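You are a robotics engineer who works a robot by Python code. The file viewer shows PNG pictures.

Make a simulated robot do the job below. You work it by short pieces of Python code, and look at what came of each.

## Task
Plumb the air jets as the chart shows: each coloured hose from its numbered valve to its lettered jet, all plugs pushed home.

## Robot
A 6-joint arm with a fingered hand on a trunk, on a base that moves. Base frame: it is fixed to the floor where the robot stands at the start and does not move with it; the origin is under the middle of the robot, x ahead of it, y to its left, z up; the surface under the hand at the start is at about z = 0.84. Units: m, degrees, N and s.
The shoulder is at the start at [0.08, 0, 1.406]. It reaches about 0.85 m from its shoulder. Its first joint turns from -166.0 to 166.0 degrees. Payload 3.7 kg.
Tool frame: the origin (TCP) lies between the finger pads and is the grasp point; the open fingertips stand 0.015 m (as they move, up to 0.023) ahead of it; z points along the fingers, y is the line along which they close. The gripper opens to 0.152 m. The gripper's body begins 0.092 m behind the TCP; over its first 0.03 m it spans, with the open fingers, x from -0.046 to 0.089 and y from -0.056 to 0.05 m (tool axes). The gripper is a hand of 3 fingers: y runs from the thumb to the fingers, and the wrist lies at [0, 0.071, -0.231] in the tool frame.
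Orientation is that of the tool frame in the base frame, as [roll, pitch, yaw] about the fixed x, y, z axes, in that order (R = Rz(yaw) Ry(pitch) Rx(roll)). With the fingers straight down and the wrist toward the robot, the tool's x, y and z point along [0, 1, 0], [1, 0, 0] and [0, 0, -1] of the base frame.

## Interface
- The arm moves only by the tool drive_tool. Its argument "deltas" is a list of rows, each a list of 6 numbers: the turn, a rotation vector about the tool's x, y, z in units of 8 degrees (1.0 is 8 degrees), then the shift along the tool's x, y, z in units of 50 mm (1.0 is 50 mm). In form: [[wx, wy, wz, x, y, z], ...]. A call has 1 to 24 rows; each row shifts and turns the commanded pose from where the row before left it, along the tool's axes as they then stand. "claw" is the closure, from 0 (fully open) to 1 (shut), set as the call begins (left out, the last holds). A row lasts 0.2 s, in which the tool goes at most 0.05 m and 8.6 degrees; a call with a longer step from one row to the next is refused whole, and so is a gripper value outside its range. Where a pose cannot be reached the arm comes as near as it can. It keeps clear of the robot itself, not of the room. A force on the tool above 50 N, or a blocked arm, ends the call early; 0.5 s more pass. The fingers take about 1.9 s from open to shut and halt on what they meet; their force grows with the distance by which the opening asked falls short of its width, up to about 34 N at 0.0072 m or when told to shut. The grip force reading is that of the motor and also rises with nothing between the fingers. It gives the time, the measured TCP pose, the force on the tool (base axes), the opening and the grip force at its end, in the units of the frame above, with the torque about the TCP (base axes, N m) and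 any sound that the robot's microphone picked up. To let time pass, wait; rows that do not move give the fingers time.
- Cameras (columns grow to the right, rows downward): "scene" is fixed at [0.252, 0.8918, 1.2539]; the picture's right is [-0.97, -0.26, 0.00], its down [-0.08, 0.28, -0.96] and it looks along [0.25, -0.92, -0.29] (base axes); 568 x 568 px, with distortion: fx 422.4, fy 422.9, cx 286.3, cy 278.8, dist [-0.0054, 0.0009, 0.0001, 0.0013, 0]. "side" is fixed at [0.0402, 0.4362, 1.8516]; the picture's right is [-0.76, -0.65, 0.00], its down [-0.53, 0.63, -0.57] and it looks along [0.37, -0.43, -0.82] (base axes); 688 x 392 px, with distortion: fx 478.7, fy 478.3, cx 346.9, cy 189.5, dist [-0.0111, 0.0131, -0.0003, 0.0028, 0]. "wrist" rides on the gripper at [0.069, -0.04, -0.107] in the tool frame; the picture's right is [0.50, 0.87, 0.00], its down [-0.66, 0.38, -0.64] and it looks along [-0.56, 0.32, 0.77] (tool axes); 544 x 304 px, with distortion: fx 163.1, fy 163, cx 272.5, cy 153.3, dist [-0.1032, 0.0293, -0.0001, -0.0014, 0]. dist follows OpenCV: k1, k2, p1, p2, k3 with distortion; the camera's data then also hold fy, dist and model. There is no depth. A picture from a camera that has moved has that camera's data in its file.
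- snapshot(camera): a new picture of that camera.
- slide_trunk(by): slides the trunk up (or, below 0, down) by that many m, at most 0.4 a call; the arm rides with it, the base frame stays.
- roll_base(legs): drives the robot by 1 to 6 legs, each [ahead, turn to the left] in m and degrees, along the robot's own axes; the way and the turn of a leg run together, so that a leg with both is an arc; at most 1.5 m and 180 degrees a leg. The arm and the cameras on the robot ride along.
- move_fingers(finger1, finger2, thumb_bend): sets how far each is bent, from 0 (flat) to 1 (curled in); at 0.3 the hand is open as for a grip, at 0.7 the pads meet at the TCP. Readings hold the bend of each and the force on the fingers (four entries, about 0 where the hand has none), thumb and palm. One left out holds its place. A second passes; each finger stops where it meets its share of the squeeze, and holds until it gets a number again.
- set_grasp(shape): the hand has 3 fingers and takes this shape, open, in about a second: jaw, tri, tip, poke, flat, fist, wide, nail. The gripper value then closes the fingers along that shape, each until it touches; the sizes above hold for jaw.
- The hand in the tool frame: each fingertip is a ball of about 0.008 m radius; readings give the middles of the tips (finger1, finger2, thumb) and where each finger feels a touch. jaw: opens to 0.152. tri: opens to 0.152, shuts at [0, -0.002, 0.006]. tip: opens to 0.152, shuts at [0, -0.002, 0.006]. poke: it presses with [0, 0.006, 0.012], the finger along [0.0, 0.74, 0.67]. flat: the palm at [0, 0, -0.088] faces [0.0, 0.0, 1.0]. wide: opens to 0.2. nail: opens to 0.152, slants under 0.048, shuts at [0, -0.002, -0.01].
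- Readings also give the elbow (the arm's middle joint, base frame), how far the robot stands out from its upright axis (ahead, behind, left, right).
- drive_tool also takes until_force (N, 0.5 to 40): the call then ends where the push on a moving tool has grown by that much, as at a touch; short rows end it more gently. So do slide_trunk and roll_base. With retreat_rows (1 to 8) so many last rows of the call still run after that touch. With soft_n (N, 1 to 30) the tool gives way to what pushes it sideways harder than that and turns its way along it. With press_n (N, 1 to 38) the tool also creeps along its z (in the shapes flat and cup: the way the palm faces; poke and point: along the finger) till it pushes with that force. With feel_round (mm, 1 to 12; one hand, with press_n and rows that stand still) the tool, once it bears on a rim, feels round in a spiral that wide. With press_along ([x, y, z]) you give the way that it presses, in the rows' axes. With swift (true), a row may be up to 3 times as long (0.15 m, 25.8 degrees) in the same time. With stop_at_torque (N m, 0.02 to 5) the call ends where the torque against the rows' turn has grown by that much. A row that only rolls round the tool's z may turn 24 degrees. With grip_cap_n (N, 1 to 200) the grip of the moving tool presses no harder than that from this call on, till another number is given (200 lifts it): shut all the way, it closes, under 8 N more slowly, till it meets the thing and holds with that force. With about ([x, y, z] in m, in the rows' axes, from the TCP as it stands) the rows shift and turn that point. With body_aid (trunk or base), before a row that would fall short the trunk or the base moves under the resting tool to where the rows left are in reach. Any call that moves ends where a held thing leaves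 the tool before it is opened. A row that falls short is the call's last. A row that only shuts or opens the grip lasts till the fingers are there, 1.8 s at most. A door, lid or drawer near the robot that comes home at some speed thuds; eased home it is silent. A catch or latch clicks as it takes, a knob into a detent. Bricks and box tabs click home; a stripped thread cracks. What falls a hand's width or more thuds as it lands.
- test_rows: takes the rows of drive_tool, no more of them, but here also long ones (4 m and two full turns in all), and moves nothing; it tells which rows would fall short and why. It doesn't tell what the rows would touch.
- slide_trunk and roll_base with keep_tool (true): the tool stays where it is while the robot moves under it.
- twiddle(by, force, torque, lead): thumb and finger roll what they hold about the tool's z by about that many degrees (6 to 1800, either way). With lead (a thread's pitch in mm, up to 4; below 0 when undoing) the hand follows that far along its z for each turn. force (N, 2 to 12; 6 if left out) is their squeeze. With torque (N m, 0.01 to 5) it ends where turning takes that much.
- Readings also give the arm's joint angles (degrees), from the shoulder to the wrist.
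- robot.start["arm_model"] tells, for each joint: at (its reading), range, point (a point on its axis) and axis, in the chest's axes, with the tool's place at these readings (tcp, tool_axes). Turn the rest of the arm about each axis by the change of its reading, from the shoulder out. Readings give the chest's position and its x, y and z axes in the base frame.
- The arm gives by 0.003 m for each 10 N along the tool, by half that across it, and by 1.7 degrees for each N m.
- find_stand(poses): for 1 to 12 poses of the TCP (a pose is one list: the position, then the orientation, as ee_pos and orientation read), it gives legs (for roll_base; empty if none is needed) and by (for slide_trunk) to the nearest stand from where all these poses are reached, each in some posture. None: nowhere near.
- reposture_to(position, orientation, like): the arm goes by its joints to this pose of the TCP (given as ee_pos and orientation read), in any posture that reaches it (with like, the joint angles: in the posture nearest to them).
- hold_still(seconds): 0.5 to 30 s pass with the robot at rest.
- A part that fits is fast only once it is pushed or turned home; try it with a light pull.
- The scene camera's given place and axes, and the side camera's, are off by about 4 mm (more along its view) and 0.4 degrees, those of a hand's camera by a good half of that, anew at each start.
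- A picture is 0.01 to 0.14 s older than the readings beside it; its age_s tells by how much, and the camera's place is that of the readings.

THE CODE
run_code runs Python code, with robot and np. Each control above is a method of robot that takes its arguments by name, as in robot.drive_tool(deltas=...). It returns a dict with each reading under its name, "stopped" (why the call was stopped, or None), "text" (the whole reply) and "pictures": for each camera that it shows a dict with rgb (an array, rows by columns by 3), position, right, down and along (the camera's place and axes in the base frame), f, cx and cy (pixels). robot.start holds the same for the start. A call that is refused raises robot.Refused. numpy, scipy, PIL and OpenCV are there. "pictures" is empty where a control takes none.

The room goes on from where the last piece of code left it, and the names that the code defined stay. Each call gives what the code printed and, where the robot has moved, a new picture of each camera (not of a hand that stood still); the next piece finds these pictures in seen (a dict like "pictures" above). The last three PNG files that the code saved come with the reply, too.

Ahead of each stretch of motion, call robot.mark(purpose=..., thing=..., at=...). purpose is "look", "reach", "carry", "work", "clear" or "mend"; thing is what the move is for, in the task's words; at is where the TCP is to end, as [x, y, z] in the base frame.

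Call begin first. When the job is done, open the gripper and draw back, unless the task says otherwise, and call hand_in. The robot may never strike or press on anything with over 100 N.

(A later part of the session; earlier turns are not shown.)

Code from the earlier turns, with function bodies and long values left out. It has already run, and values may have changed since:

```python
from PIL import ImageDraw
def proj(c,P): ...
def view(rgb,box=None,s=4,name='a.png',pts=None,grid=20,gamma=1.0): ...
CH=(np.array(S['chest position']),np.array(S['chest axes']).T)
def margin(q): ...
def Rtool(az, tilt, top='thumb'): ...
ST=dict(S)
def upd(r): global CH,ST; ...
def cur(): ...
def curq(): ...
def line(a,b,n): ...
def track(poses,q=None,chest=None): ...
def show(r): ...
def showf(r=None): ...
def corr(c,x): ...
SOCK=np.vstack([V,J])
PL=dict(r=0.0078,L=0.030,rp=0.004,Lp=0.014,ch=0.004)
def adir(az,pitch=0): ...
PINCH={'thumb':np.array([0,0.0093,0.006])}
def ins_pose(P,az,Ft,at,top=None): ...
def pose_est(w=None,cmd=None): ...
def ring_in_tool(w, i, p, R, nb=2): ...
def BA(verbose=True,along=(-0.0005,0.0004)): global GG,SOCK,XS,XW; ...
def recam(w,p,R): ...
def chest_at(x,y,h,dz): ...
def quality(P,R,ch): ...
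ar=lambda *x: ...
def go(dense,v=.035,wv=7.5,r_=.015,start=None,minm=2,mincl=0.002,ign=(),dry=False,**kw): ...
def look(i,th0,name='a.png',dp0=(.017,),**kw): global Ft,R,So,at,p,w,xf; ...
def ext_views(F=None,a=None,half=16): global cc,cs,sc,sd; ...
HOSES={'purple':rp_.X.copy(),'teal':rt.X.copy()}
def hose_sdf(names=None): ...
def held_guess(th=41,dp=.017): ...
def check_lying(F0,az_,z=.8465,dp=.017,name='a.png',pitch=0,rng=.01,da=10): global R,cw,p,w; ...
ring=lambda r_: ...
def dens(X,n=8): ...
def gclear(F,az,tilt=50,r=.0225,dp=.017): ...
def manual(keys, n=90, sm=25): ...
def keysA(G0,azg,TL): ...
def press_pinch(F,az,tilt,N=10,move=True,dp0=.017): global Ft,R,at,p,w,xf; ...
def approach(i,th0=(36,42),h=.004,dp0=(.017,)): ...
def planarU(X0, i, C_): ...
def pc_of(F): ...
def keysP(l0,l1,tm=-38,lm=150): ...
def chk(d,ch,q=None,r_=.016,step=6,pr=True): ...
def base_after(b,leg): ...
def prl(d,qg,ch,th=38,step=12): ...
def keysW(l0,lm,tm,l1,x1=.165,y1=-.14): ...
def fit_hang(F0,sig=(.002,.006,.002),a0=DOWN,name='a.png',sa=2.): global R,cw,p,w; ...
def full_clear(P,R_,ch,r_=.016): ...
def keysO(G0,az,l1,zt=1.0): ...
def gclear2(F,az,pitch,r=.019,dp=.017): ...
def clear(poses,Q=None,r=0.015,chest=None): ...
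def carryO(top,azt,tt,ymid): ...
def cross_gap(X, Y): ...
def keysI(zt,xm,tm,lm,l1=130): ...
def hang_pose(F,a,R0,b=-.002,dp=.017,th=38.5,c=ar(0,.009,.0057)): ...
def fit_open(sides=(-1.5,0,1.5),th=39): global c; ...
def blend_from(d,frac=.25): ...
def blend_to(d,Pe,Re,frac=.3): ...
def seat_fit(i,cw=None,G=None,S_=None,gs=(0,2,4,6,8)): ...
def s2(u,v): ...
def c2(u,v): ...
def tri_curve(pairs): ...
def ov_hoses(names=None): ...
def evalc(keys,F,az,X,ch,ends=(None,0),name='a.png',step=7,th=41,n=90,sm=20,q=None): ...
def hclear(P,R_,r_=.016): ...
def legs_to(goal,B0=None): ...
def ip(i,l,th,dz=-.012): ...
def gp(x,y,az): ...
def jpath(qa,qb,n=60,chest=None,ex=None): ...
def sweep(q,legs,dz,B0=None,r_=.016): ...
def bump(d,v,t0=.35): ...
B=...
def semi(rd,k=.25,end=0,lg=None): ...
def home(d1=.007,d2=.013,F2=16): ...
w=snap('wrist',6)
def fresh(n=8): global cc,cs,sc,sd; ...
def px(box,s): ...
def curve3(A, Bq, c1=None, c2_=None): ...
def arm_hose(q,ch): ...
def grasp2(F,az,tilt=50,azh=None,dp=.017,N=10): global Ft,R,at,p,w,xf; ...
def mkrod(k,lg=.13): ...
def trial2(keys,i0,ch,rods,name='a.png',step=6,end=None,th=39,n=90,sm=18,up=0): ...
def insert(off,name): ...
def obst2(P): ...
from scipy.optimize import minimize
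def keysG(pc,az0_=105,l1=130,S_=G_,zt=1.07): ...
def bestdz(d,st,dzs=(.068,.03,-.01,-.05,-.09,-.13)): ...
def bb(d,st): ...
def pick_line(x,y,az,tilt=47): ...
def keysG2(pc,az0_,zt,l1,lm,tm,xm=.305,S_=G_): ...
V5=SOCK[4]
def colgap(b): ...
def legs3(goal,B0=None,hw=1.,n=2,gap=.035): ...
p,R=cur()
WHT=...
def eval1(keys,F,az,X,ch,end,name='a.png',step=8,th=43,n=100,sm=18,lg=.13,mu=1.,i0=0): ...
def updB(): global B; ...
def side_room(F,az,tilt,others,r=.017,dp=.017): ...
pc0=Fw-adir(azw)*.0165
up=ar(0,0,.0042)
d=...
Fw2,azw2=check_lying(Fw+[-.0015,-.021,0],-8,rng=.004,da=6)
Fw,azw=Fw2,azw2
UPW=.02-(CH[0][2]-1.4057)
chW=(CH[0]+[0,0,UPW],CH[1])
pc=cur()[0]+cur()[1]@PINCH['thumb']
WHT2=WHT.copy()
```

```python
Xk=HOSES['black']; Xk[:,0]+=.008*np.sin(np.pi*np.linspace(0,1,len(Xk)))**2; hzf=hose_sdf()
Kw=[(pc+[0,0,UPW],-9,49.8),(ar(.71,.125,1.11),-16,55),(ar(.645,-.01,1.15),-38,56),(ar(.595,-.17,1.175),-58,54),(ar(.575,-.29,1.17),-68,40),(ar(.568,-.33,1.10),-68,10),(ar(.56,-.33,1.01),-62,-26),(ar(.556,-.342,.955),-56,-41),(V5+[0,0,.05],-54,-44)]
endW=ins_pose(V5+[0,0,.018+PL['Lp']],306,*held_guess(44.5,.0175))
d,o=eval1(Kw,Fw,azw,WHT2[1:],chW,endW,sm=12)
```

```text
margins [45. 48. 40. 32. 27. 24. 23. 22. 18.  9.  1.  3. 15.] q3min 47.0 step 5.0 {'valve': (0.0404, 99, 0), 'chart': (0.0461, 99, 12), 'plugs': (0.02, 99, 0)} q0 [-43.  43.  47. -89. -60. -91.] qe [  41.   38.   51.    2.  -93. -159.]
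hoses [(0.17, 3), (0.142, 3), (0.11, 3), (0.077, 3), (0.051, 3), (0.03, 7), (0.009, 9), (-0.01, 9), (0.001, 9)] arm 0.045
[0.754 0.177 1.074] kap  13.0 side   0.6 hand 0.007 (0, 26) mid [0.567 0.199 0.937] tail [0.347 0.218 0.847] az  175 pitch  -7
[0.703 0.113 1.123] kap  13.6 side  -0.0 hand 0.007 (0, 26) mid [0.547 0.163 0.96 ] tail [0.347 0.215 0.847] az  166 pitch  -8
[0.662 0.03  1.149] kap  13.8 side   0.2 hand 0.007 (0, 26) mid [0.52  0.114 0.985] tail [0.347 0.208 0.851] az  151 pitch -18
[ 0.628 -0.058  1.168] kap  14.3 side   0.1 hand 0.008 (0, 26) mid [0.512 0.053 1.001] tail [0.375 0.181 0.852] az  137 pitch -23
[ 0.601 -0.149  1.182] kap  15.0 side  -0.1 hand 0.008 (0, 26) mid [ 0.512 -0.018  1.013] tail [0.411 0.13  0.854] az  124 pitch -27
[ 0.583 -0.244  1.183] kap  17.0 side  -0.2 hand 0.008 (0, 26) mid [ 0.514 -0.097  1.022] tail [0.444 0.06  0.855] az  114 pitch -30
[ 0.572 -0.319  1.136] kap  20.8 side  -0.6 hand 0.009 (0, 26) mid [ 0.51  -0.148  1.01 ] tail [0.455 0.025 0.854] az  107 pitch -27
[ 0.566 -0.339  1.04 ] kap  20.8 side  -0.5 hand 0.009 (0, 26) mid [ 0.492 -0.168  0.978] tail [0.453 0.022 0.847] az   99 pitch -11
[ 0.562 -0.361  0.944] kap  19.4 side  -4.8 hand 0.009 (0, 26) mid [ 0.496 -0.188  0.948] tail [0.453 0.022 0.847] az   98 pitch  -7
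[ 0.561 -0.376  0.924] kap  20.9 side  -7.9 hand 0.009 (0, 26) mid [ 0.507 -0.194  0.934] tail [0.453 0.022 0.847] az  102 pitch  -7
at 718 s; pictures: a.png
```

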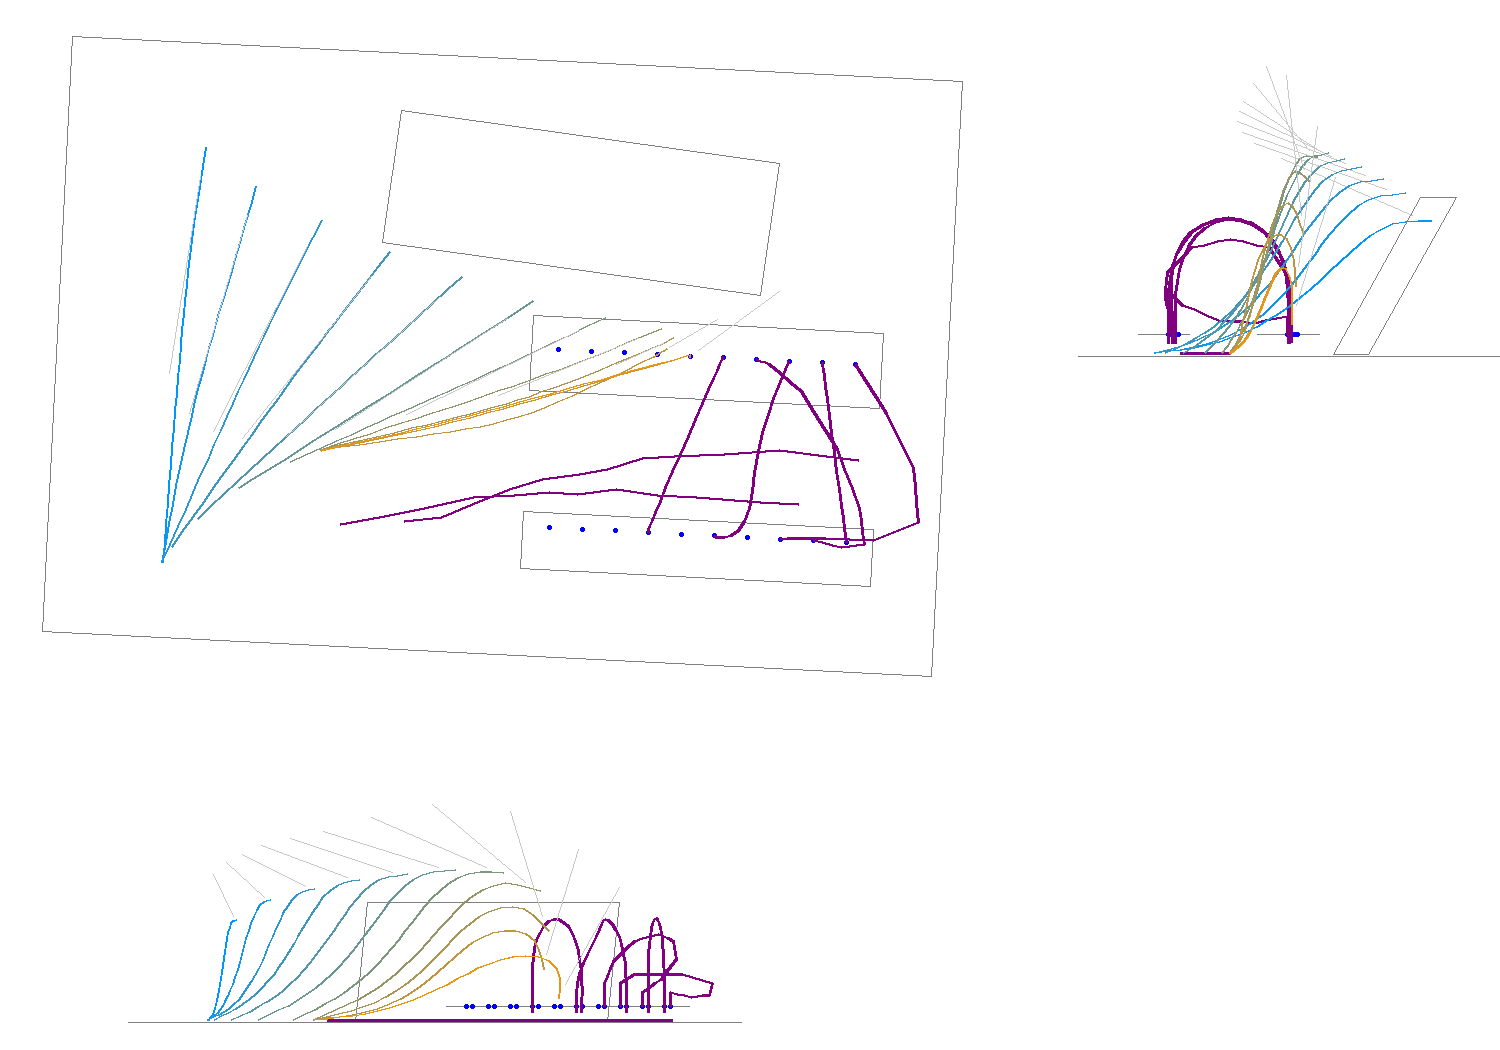

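```python
Kw=[(pc+[0,0,UPW],-9,49.8),(ar(.70,.12,1.11),-17,55),(ar(.63,-.02,1.15),-40,56),(ar(.582,-.18,1.175),-60,56),(ar(.568,-.33,1.185),-70,48),(ar(.567,-.368,1.14),-70,28),(ar(.562,-.335,1.04),-66,-8),(ar(.553,-.328,.965),-58,-34),(ar(.551,-.34,.935),-55,-43),(V5+[0,0,.05],-54,-44)]
d,o=eval1(Kw,Fw,azw,WHT2[1:],chW,endW,sm=9,n=110)
print([hclear(*x)[:2] for x in d[-16:]])
print(quality(*ins_pose(V5+[0,0,-.012],306,*held_guess(49,.0175)),chW)[:2])
```

```text
margins [45. 47. 39. 31. 26. 23. 22. 23. 19. 15. 15.  5.  5. 13.] q3min 47.0 step 5.0 {'valve': (0.0404, 109, 0), 'chart': (0.0461, 109, 12), 'plugs': (0.02, 109, 0)} q0 [-43.  43.  47. -89. -60. -91.] qe [  41.   38.   51.    2.  -93. -159.]
hoses [(0.133, 3), (0.108, 3), (0.08, 3), (0.054, 3), (0.038, 3), (0.023, 7), (0.01, 9), (-0.007, 10), (0.001, 9)] arm 0.042
[0.754 0.177 1.074] kap  13.0 side   0.6 hand 0.007 (0, 26) mid [0.567 0.199 0.937] tail [0.347 0.218 0.847] az  175 pitch  -7
[0.697 0.115 1.12 ] kap  13.6 side  -0.2 hand 0.007 (0, 26) mid [0.548 0.164 0.952] tail [0.347 0.218 0.846] az  166 pitch  -6
[0.655 0.034 1.146] kap  13.9 side   0.1 hand 0.007 (0, 26) mid [0.517 0.116 0.978] tail [0.344 0.213 0.849] az  150 pitch -14
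[ 0.619 -0.052  1.166] kap  14.1 side   0.0 hand 0.008 (0, 26) mid [0.503 0.059 0.998] tail [0.365 0.189 0.852] az  136 pitch -22
[ 0.591 -0.143  1.18 ] kap  14.5 side  -0.1 hand 0.008 (0, 26) mid [ 0.503 -0.013  1.01 ] tail [0.402 0.137 0.853] az  124 pitch -26
[ 0.576 -0.238  1.19 ] kap  15.5 side  -0.2 hand 0.008 (0, 26) mid [ 0.509 -0.096  1.02 ] tail [0.438 0.062 0.855] az  114 pitch -30
[ 0.568 -0.331  1.188] kap  17.2 side  -0.3 hand 0.008 (0, 26) mid [ 0.516 -0.179  1.026] tail [ 0.465 -0.018  0.855] az  107 pitch -32
[ 0.567 -0.36   1.109] kap  18.8 side   0.4 hand 0.009 (0, 26) mid [ 0.505 -0.205  0.986] tail [ 0.466 -0.028  0.847] az  102 pitch  -9
[ 0.563 -0.341  1.012] kap  16.0 side   8.0 hand 0.008 (0, 26) mid [ 0.431 -0.211  0.97 ] tail [ 0.466 -0.027  0.846] az   68 pitch  -6
[ 0.56  -0.369  0.927] kap  16.8 side   4.5 hand 0.008 (0, 26) mid [ 0.441 -0.233  0.946] tail [ 0.465 -0.027  0.846] az   70 pitch  -6
[ 0.561 -0.376  0.924] kap  16.8 side   3.5 hand 0.008 (0, 26) mid [ 0.448 -0.236  0.945] tail [ 0.465 -0.027  0.846] az   73 pitch  -6
[(0.027, 7), (0.023, 7), (0.021, 7), (0.019, 9), (0.015, 9), (0.013, 9), (0.01, 9), (0.007, 10), (0.003, 10), (-0.002, 10), (-0.006, 10), (-0.007, 10), (-0.008, 10), (-0.009, 9), (-0.004, 9), (0.001, 9)]
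(-99, None)
at 718 s; pictures: a.png
```

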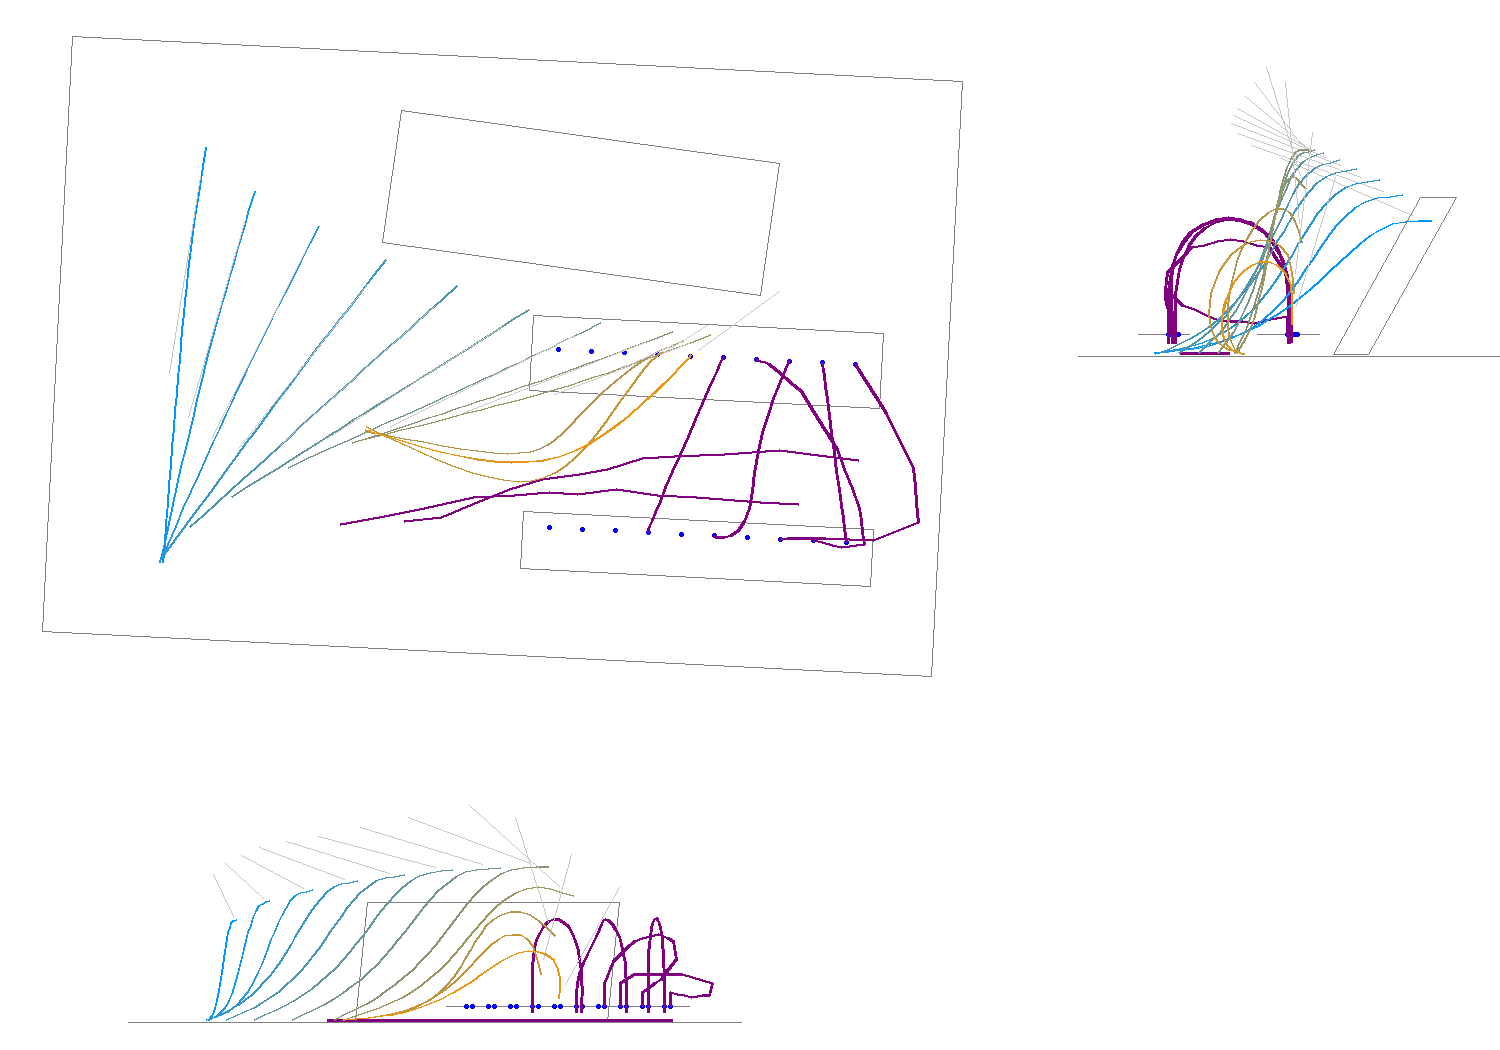

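```python
for dz in (.0,-.015,-.03): print(dz,[quality(*ins_pose(V5+[0,0,-.011],306,*held_guess(th,.0175)),chest_at(*B,dz))[1] for th in (45,49)])
UPW=-.018-(CH[0][2]-1.4057); chW=(CH[0]+[0,0,UPW],CH[1])
Kw=[(pc+[0,0,UPW],-9,49.8),(ar(.705,.125,1.095),-16,54),(ar(.63,-.02,1.145),-40,56),(ar(.582,-.18,1.172),-60,56),(ar(.568,-.315,1.178),-70,48),(ar(.566,-.352,1.13),-70,30),(ar(.562,-.342,1.04),-67,2),(ar(.554,-.335,.968),-60,-25),(ar(.551,-.343,.934),-56,-40),(V5+[0,0,.05],-54,-44)]
d,o=eval1(Kw,Fw,azw,WHT2[1:],chW,endW,sm=9,n=110)
print([hclear(*x)[:2] for x in d[-16:]])
```

```text
0.0 [array([  41.1527,   39.9165,   41.6762,    1.7721,  -86.2851, -159.5108]), array([  41.7234,   48.3408,   22.1319,    3.1458,  -78.9599, -160.7259])]
-0.015 [array([  41.1527,   38.7554,   47.2924,    1.7686,  -90.738 , -159.3733]), array([  41.7234,   44.4174,   33.9867,    3.0922,  -86.8795, -160.2915])]
-0.03 [array([  41.1527,   38.0467,   51.9548,    1.7744,  -94.6897, -159.251 ]), array([  41.7234,   42.6547,   40.9625,    3.0896,  -92.085 , -160.0106])]
margins [45. 48. 41. 34. 28. 25. 23. 23. 18. 14. 13.  5.  2.  6.] q3min 47.0 step 5.0 {'valve': (0.0404, 109, 0), 'chart': (0.0461, 109, 12), 'plugs': (0.02, 109, 0)} q0 [-43.  43.  47. -89. -60. -91.] qe [  41.   37.   60.    2. -102. -159.]
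hoses [(0.139, 3), (0.113, 3), (0.082, 3), (0.055, 3), (0.036, 3), (0.022, 7), (0.009, 9), (-0.01, 10), (0.001, 9)] arm 0.016
[0.754 0.177 1.036] kap  11.8 side   0.6 hand 0.007 (0, 26) mid [0.557 0.2   0.912] tail [0.327 0.219 0.846] az  175 pitch  -3
[0.706 0.126 1.1  ] kap  13.1 side   0.0 hand 0.007 (0, 26) mid [0.538 0.173 0.947] tail [0.328 0.219 0.847] az  169 pitch  -7
[0.664 0.049 1.132] kap  13.6 side   0.3 hand 0.007 (0, 26) mid [0.513 0.127 0.973] tail [0.328 0.213 0.849] az  155 pitch -15
[ 0.625 -0.033  1.158] kap  13.9 side   0.3 hand 0.007 (0, 26) mid [0.501 0.073 0.992] tail [0.35  0.193 0.851] az  141 pitch -20
[ 0.598 -0.122  1.173] kap  14.3 side   0.1 hand 0.008 (0, 26) mid [0.501 0.004 1.004] tail [0.386 0.149 0.853] az  128 pitch -24
[ 0.578 -0.214  1.184] kap  15.1 side  -0.0 hand 0.008 (0, 26) mid [ 0.505 -0.075  1.015] tail [0.422 0.082 0.854] az  117 pitch -28
[ 0.569 -0.308  1.185] kap  16.6 side  -0.1 hand 0.008 (0, 26) mid [ 0.513 -0.157  1.021] tail [0.453 0.005 0.855] az  110 pitch -30
[ 0.566 -0.353  1.11 ] kap  18.9 side  -0.1 hand 0.009 (0, 26) mid [ 0.507 -0.19   0.981] tail [ 0.455 -0.007  0.847] az  105 pitch -10
[ 0.562 -0.347  1.012] kap  16.4 side   6.4 hand 0.008 (0, 26) mid [ 0.439 -0.202  0.957] tail [ 0.455 -0.007  0.846] az   74 pitch  -3
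[ 0.56  -0.369  0.928] kap  17.6 side   1.6 hand 0.008 (0, 26) mid [ 0.457 -0.218  0.945] tail [ 0.455 -0.006  0.846] az   80 pitch  -6
[ 0.561 -0.376  0.924] kap  17.4 side  -0.3 hand 0.008 (0, 26) mid [ 0.469 -0.219  0.944] tail [ 0.455 -0.006  0.846] az   85 pitch  -6
[(0.025, 7), (0.022, 7), (0.02, 7), (0.017, 9), (0.015, 9), (0.012, 9), (0.009, 9), (0.005, 10), (0.001, 10), (-0.003, 10), (-0.006, 10), (-0.01, 10), (-0.01, 10), (-0.008, 9), (-0.003, 9), (0.001, 9)]
at 718 s; pictures: a.png
```

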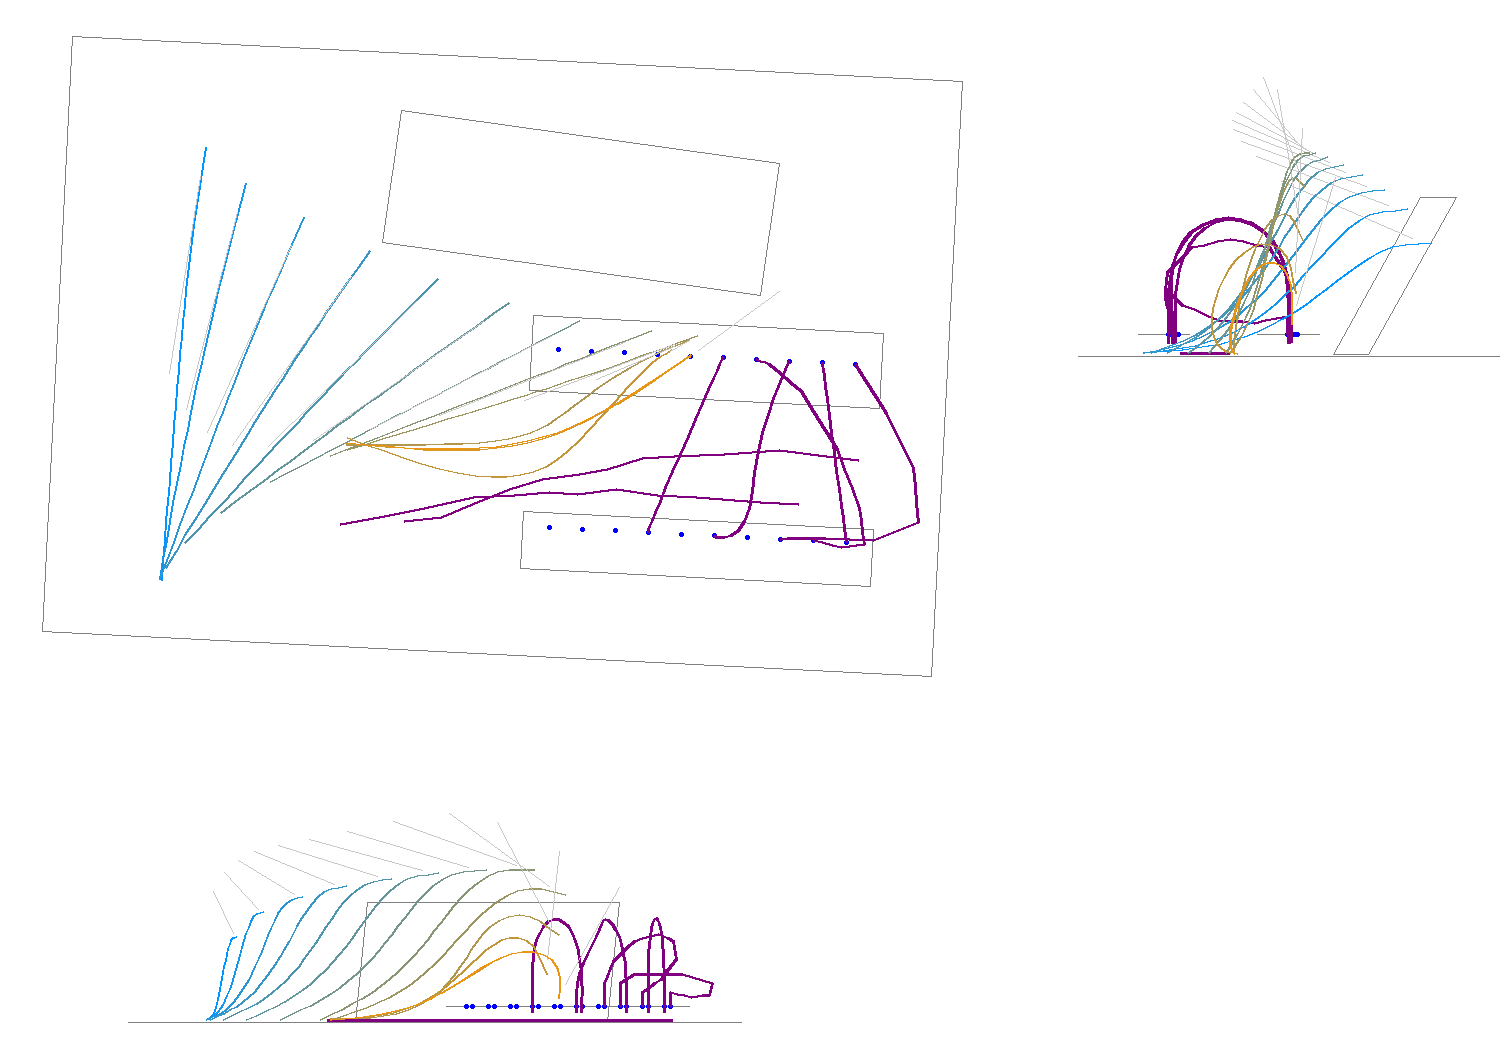

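```python
UPW=-.012-(CH[0][2]-1.4057); chW=(CH[0]+[0,0,UPW],CH[1])
Kw[0]=(pc+[0,0,UPW],-9,49.8); Kw[6]=(ar(.558,-.342,1.04),-67,3); Kw[7]=(ar(.546,-.338,.968),-61,-23); Kw[8]=(ar(.541,-.348,.934),-57,-39)
d,o=eval1(Kw,Fw,azw,WHT2[1:],chW,endW,sm=7,n=110,step=16)
print([hclear(*x)[:2] for x in d[-16:]])
Qc=track(d,q=curq(),chest=chW); print(min(margin(x) for x in Qc))
if min(margin(x) for x in Qc)>2.4:
    robot.mark(purpose='carry',thing='white hose plug to valve 5',at=[float(v) for v in endW[0]])
    r=upd(robot.slide_trunk(by=UPW)); show(r); showf()
    if ST['fingertips'][0][0]-ST['fingertips'][1][0]>.019:
        r=go(blend_from(d,.1),v=.042,wv=8,minm=1.5); showf()
        look(4,(42,48),dp0=(.018,)); ext_views(half=20)
```

```text
margins [45. 41. 27. 23. 19. 14.  3.] q3min 47.0 step 7.0 {'valve': (0.0404, 109, 0), 'chart': (0.0461, 109, 12), 'plugs': (0.02, 109, 0)} q0 [-43.  43.  47. -89. -60. -91.] qe [  41.   37.   59.    2. -101. -159.]
hoses [(0.137, 3), (0.111, 3), (0.08, 3), (0.052, 3), (0.034, 3), (0.019, 7), (0.003, 10), (-0.012, 10), (0.001, 9)] arm 0.019
[0.754 0.177 1.042] kap  11.9 side   0.6 hand 0.007 (0, 26) mid [0.558 0.2   0.917] tail [0.33  0.219 0.846] az  175 pitch  -4
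[0.676 0.073 1.124] kap  13.6 side   0.2 hand 0.007 (0, 26) mid [0.522 0.14  0.964] tail [0.33  0.215 0.848] az  158 pitch -11
[ 0.615 -0.066  1.164] kap  14.1 side   0.2 hand 0.008 (0, 26) mid [0.5   0.049 0.997] tail [0.363 0.18  0.852] az  136 pitch -22
[ 0.577 -0.217  1.184] kap  15.1 side  -0.0 hand 0.008 (0, 26) mid [ 0.506 -0.077  1.015] tail [0.424 0.08  0.854] az  117 pitch -28
[ 0.567 -0.351  1.139] kap  18.8 side  -0.3 hand 0.009 (0, 26) mid [ 0.51  -0.184  1.001] tail [ 0.456 -0.006  0.852] az  106 pitch -22
[ 0.552 -0.348  0.978] kap  16.2 side   6.7 hand 0.008 (0, 26) mid [ 0.425 -0.206  0.948] tail [ 0.456 -0.007  0.846] az   68 pitch  -2
[ 0.561 -0.376  0.924] kap  17.4 side  -0.2 hand 0.008 (0, 26) mid [ 0.468 -0.219  0.944] tail [ 0.456 -0.006  0.846] az   85 pitch  -6
[(0.021, 7), (0.019, 7), (0.017, 7), (0.013, 9), (0.01, 9), (0.008, 10), (0.003, 10), (-0.002, 10), (-0.005, 37), (-0.01, 37), (-0.012, 37), (-0.012, 10), (-0.008, 10), (-0.004, 10), (-0.001, 9), (0.001, 9)]
3.413376562446487
t 720.8 stop None pos [0.7541, 0.1772, 1.0371] rpy [-130.6, 0.0, -98.8] F [0.8, 0.1, -0.7] w 0.0371 ff 9.8 q [-43.2, 43.0, 0.0, 47.4, -89.1, -59.9, -90.8] chest [0.1296, -0.2035, 1.3908]
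bend [0.67, 0.67, 1.0] forces [9.9, 10.1, 0.1, 0.1, 0.0, 0.0] tips [[0.0131, 0.0064, 0.0048], [-0.0123, 0.0069, 0.005], [0.0, 0.0294, -0.0398]] {'touch': [[0.0071, 0.0088, 0.0062], [-0.0073, 0.0081, 0.0057], None]}
rows 27 margin 2.9 step 16.0 q3min 56 {'valve': (0.0401, 26, 0), 'chart': (0.0461, 26, 12), 'plugs': (0.0198, 26, 0)} qend [  41.   37.   60.    2. -101. -159.]
t 727.4 stop None pos [0.5633, -0.3763, 0.9255] rpy [135.5, 0.0, -143.7] F [-0.4, 0.0, 0.9] w 0.0386 ff 8.7 q [40.7, 37.7, 0.0, 59.0, 1.6, -101.0, -159.0] chest [0.1295, -0.2038, 1.3908]
bend [0.67, 0.67, 1.0] forces [8.7, 9.0, 0.0, 0.0, 0.1, 0.0] tips [[0.0131, 0.0064, 0.0048], [-0.0123, 0.0069, 0.005], [-0.0003, 0.0297, -0.0409]] {'touch': [[0.0075, 0.008, 0.0075], [-0.0067, 0.0075, 0.0063], None]}
fit [46.  17.4 -1.7 -0.  -0. ] 0.46 rings [0. 0. 0.] [] | tip-socket mm [ 2.8 -1.5 18.9] axis deg [ 0.9 -1.3]
at 728 s; pictures: scene, wrist, side, a.png, b.png
```

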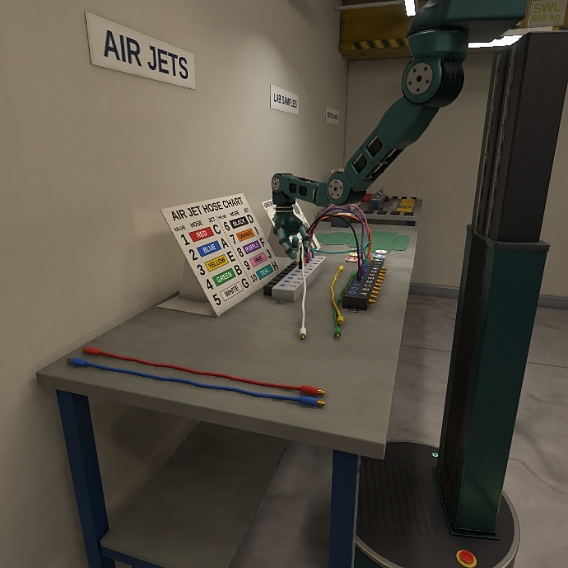

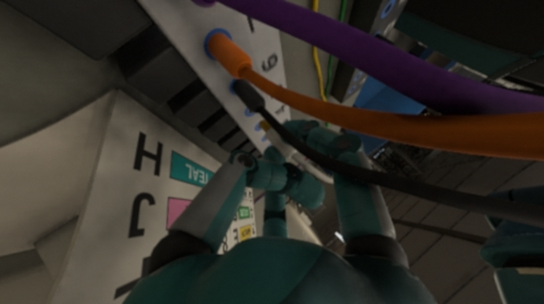

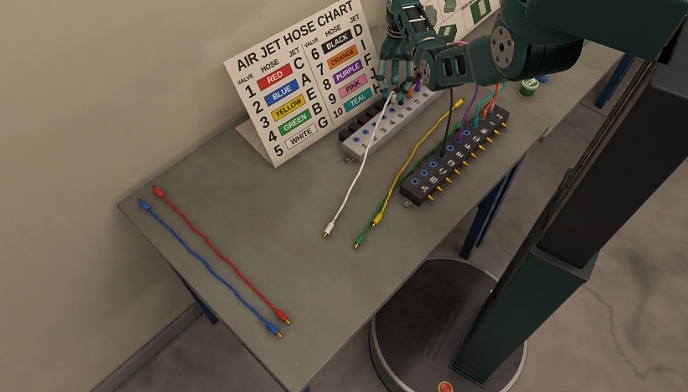

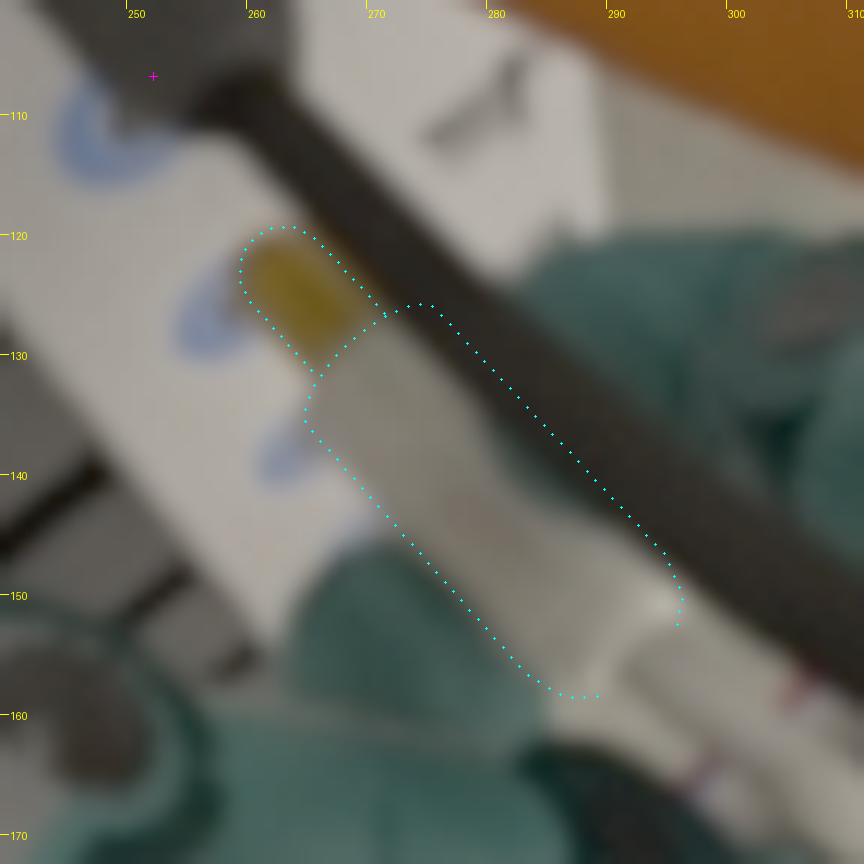

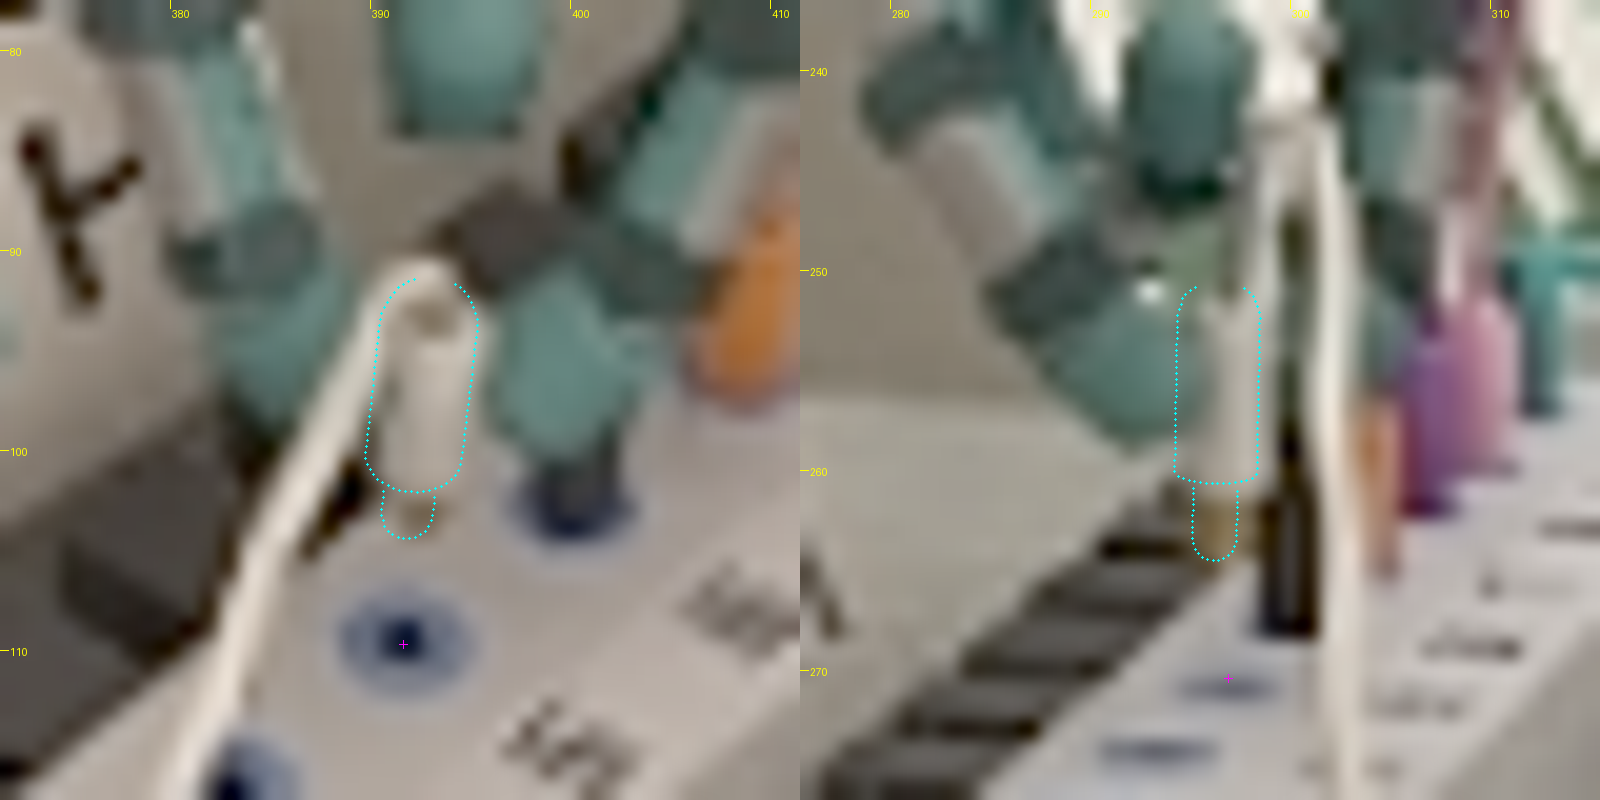

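```python
from scipy.ndimage import map_coordinates,gaussian_filter
def arc_fit(cw,idx,rr=.0095,name=None):
    im=cw['rgb'].astype(float); bl=gaussian_filter(np.clip((im[...,2]-im[...,0])/(im.sum(2)/3+8)*(im[...,2]>im[...,1]*1.03)+.1,0,.45),.5)
    an=np.array([adir(a) for a in range(0,360,6)])
    def sc_(x):
        t=0
        for i in idx:
            S_=SOCK[i]+ar(x[0],x[1],0)/1e3; u1=proj(cw,S_+an*(rr-.0012)); u2=proj(cw,S_+an*(rr+.0012))
            v=map_coordinates(bl,[u1[:,1],u1[:,0]],order=1)-map_coordinates(bl,[u2[:,1],u2[:,0]],order=1); t+=v.sum()
        return -t
    o=min([minimize(sc_,x0,method='Nelder-Mead',options=dict(initial_simplex=np.array(x0)+np.array([[0,0],[1,0],[0,1.]]))) for x0 in ([0,0],[2,2],[-2,2],[2,-2],[-2,-2])],key=lambda o:o.fun)
    dl=ar(o.x[0],o.x[1],0)/1e3
    if name:
        u=proj(cw,SOCK[idx[0]]+dl)[0]; box=(int(u[0]-25),int(u[1]-22),int(u[0]+40),int(u[1]+43)); s=14; im=view(cw['rgb'],box,s,None,grid=10,gamma=.55); dr=ImageDraw.Draw(im)
        for i in idx:
            for rad in (rr,.0038):
                for u in proj(cw,SOCK[i]+dl+an[::2]*rad):
                    X=(u[0]+.5-box[0])*s;Y=(u[1]+.5-box[1])*s; dr.ellipse([X-1.5,Y-1.5,X+1.5,Y+1.5],fill=(255,255,0))
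        im.save(name)
    return dl,-o.fun
p,R=pose_est(w); cw=corr(recam(w,p,R),XW)
for idx in ([4],[3],[6],[5],[4,3,6]): print(idx,arc_fit(cw,idx))
dl,_=arc_fit(cw,[4,3,2],name='a.png'); print(dl)
```

```text
[4] (array([0.0011, 0.002 , 0.    ]), np.float64(6.275300480188088))
[3] (array([0.0007, 0.0014, 0.    ]), np.float64(3.9051200802300623))
[6] (array([0.0014, 0.003 , 0.    ]), np.float64(12.368439470615332))
[5] (array([0.0011, 0.0027, 0.    ]), np.float64(6.129318090408737))
[4, 3, 6] (array([0.0013, 0.0028, 0.    ]), np.float64(21.52263509236871))
[0.001  0.0019 0.    ]
at 728 s; pictures: a.png
```

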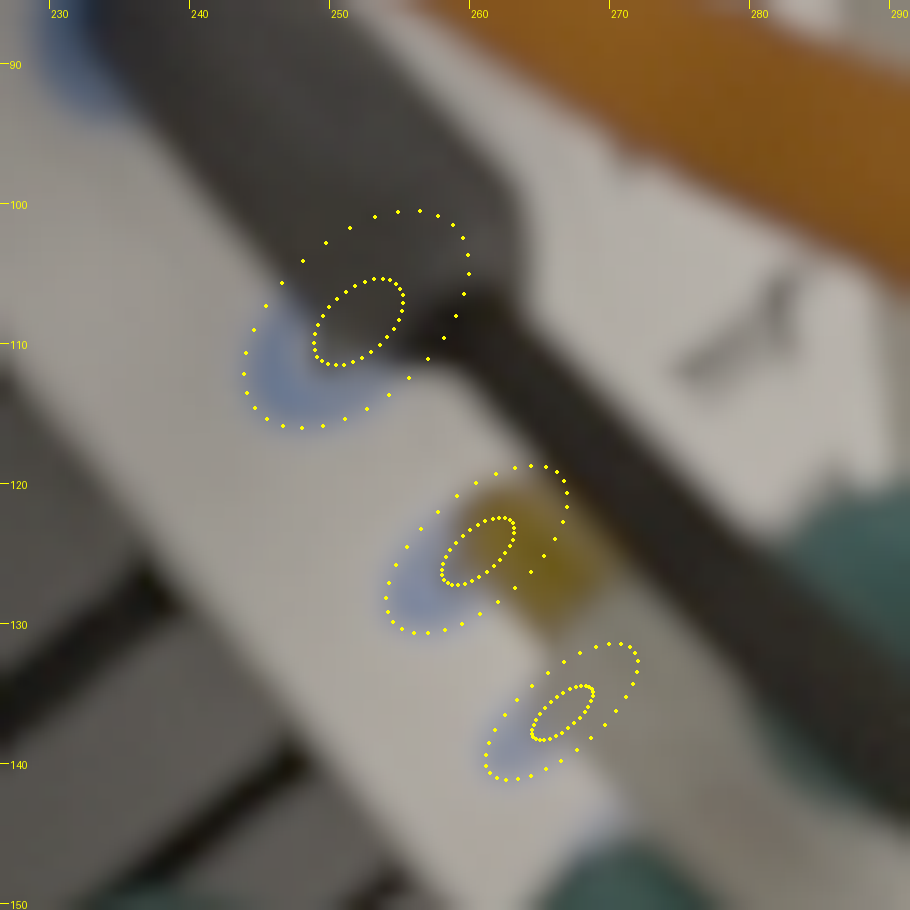

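```python
def sock_est(w,i):
    p,R=pose_est(w); dl,obs,cw=ring_in_tool(w,i,p,R)
    if dl is None:
        lo=0 if i<10 else 10; dl,s_=arc_fit(cw,[j for j in (i,i-1,i+1) if lo<=j<lo+10]); obs=[('arcs',round(s_,1))]
    return p,R,SOCK[i]+dl,obs,cw
p,R,So,obs,cw=sock_est(w,4); print(So-SOCK[4])
approach(4,(44,48),dp0=(.0175,))
pp,RR=cur(); print(quality(pp-[0,0,.029],RR,CH)[:2],hclear(pp-[0,0,.02],RR))
```

```text
[0.001  0.0022 0.    ]
t 728.7 stop None pos [0.5618, -0.3738, 0.9111] rpy [134.4, -0.1, -143.7] F [0.6, -0.5, 0.9] w 0.0384 ff 9.0 q [40.7, 38.6, 0.0, 53.6, 1.9, -97.5, -159.0] chest [0.1295, -0.2038, 1.3908]
bend [0.67, 0.67, 1.0] forces [8.6, 9.0, 0.0, 0.0, 0.0, 0.1] tips [[0.0131, 0.0064, 0.0048], [-0.0123, 0.0069, 0.005], [-0.0004, 0.0304, -0.0414]] {'touch': [[0.0077, 0.008, 0.0074], [-0.0074, 0.008, 0.0064], None]}
fit [46.9 17.6 -1.8 -0.5 -0. ] 0.38 rings [0.9 2.  0. ] [('arcs', np.float64(11.5))] | tip-socket mm [ 1.9 -1.4  3.9] axis deg [ 1.  -0.8]
(np.float64(12.63170884275263), array([  40.8328,   39.6474,   45.6046,    1.8883,  -90.5387, -159.3683])) (0.0, 9, {'valve': 0.008, 'plugs': 0.007})
at 729 s; pictures: scene, wrist, side, a.png, b.png
```

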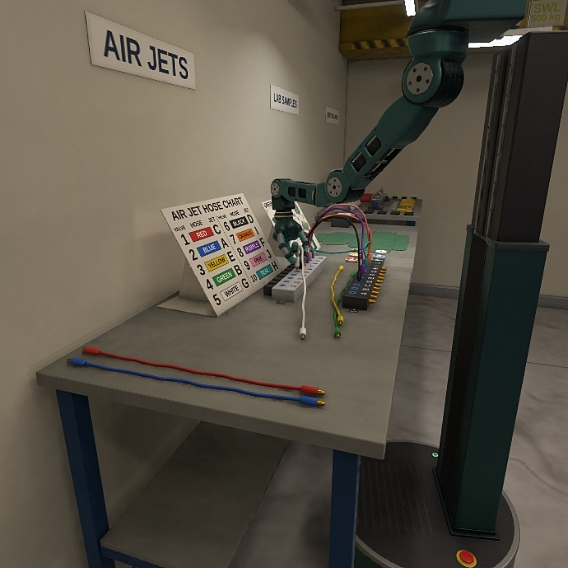

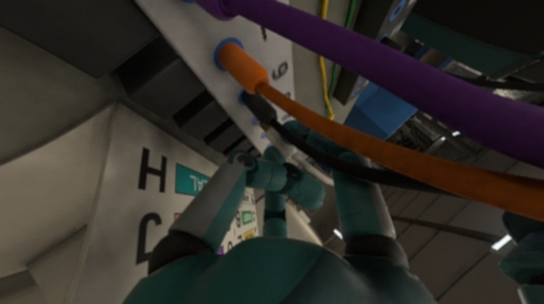

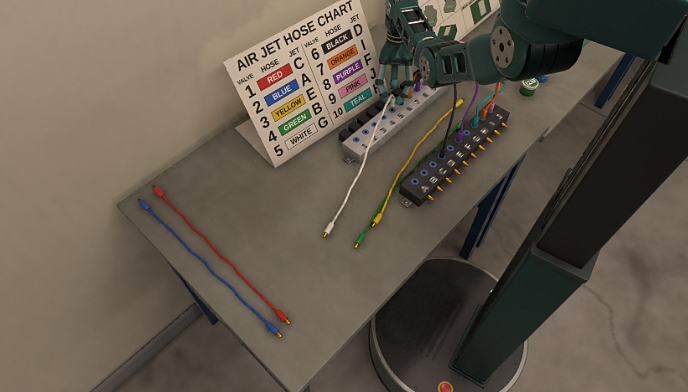

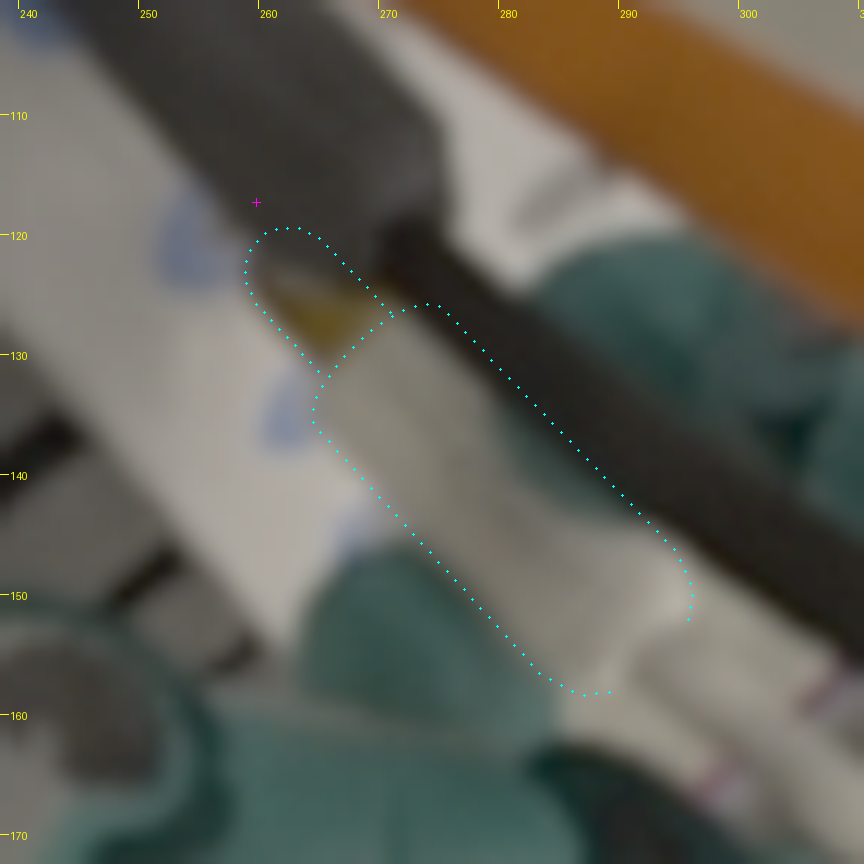

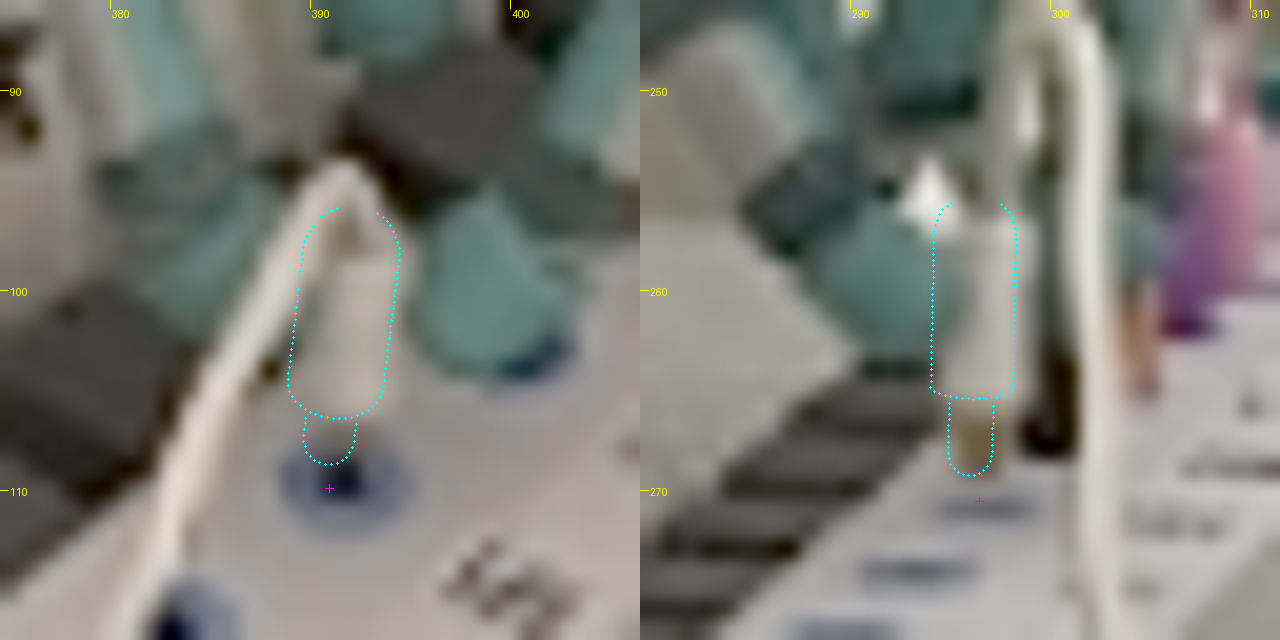

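```python
r=insert((.0014,-.0008),'push the white plug home in valve 5')
```

```text
t 730.9 stop stopped in row 8: the force on the tool changed by as much as was asked; the commanded pose now lies on the row's line, as far along as the tool got F [1.0, 1.0, 0.6] T [-0.02, 0.0, -0.02] ff [8.9, 9.4, 0.0] heard None | front gap [0.8 0.5 9.8] touch [ 0.1  0.8 27.1] tipsx [ 13.1 -12.3]
t 732.4 stop None F [0.5, -0.1, 6.9] T [-0.02, 0.01, 0.01] ff [9.0, 9.9, 0.0] heard None | front gap [-0.2 -0.7  6.1] touch [-0.2 -0.1 23.4] tipsx [ 13.1 -12.3]
t 733.4 stop None F [0.2, -0.8, 7.5] T [-0.04, 0.03, 0.0] ff [14.5, 15.5, 0.0] heard None | front gap [-0.3 -0.8  5.9] touch [-0.6 -0.5 23.3] tipsx [ 13.1 -12.3]
t 735.4 stop None F [1.1, -0.8, 14.6] T [0.03, 0.09, 0.04] ff [14.4, 15.3, 0.1] heard snap | front gap [ 1.7 -1.1 -3.8] touch [ 1.3 -1.7 13.4] tipsx [ 13.1 -11.6]
bend [0.68, 0.69, 1.0] forces [14.4, 15.3, 0.1, 0.1, 0.0, 0.0] tips [[0.0131, 0.0064, 0.0048], [-0.0116, 0.0062, 0.0037], [-0.0001, 0.0301, -0.04]] {'touch': [[0.0074, 0.0076, 0.0068], [-0.006, 0.0068, 0.0053], None], 'heard': 'snap'}
at 735 s; pictures: scene, wrist, side, a.png
```

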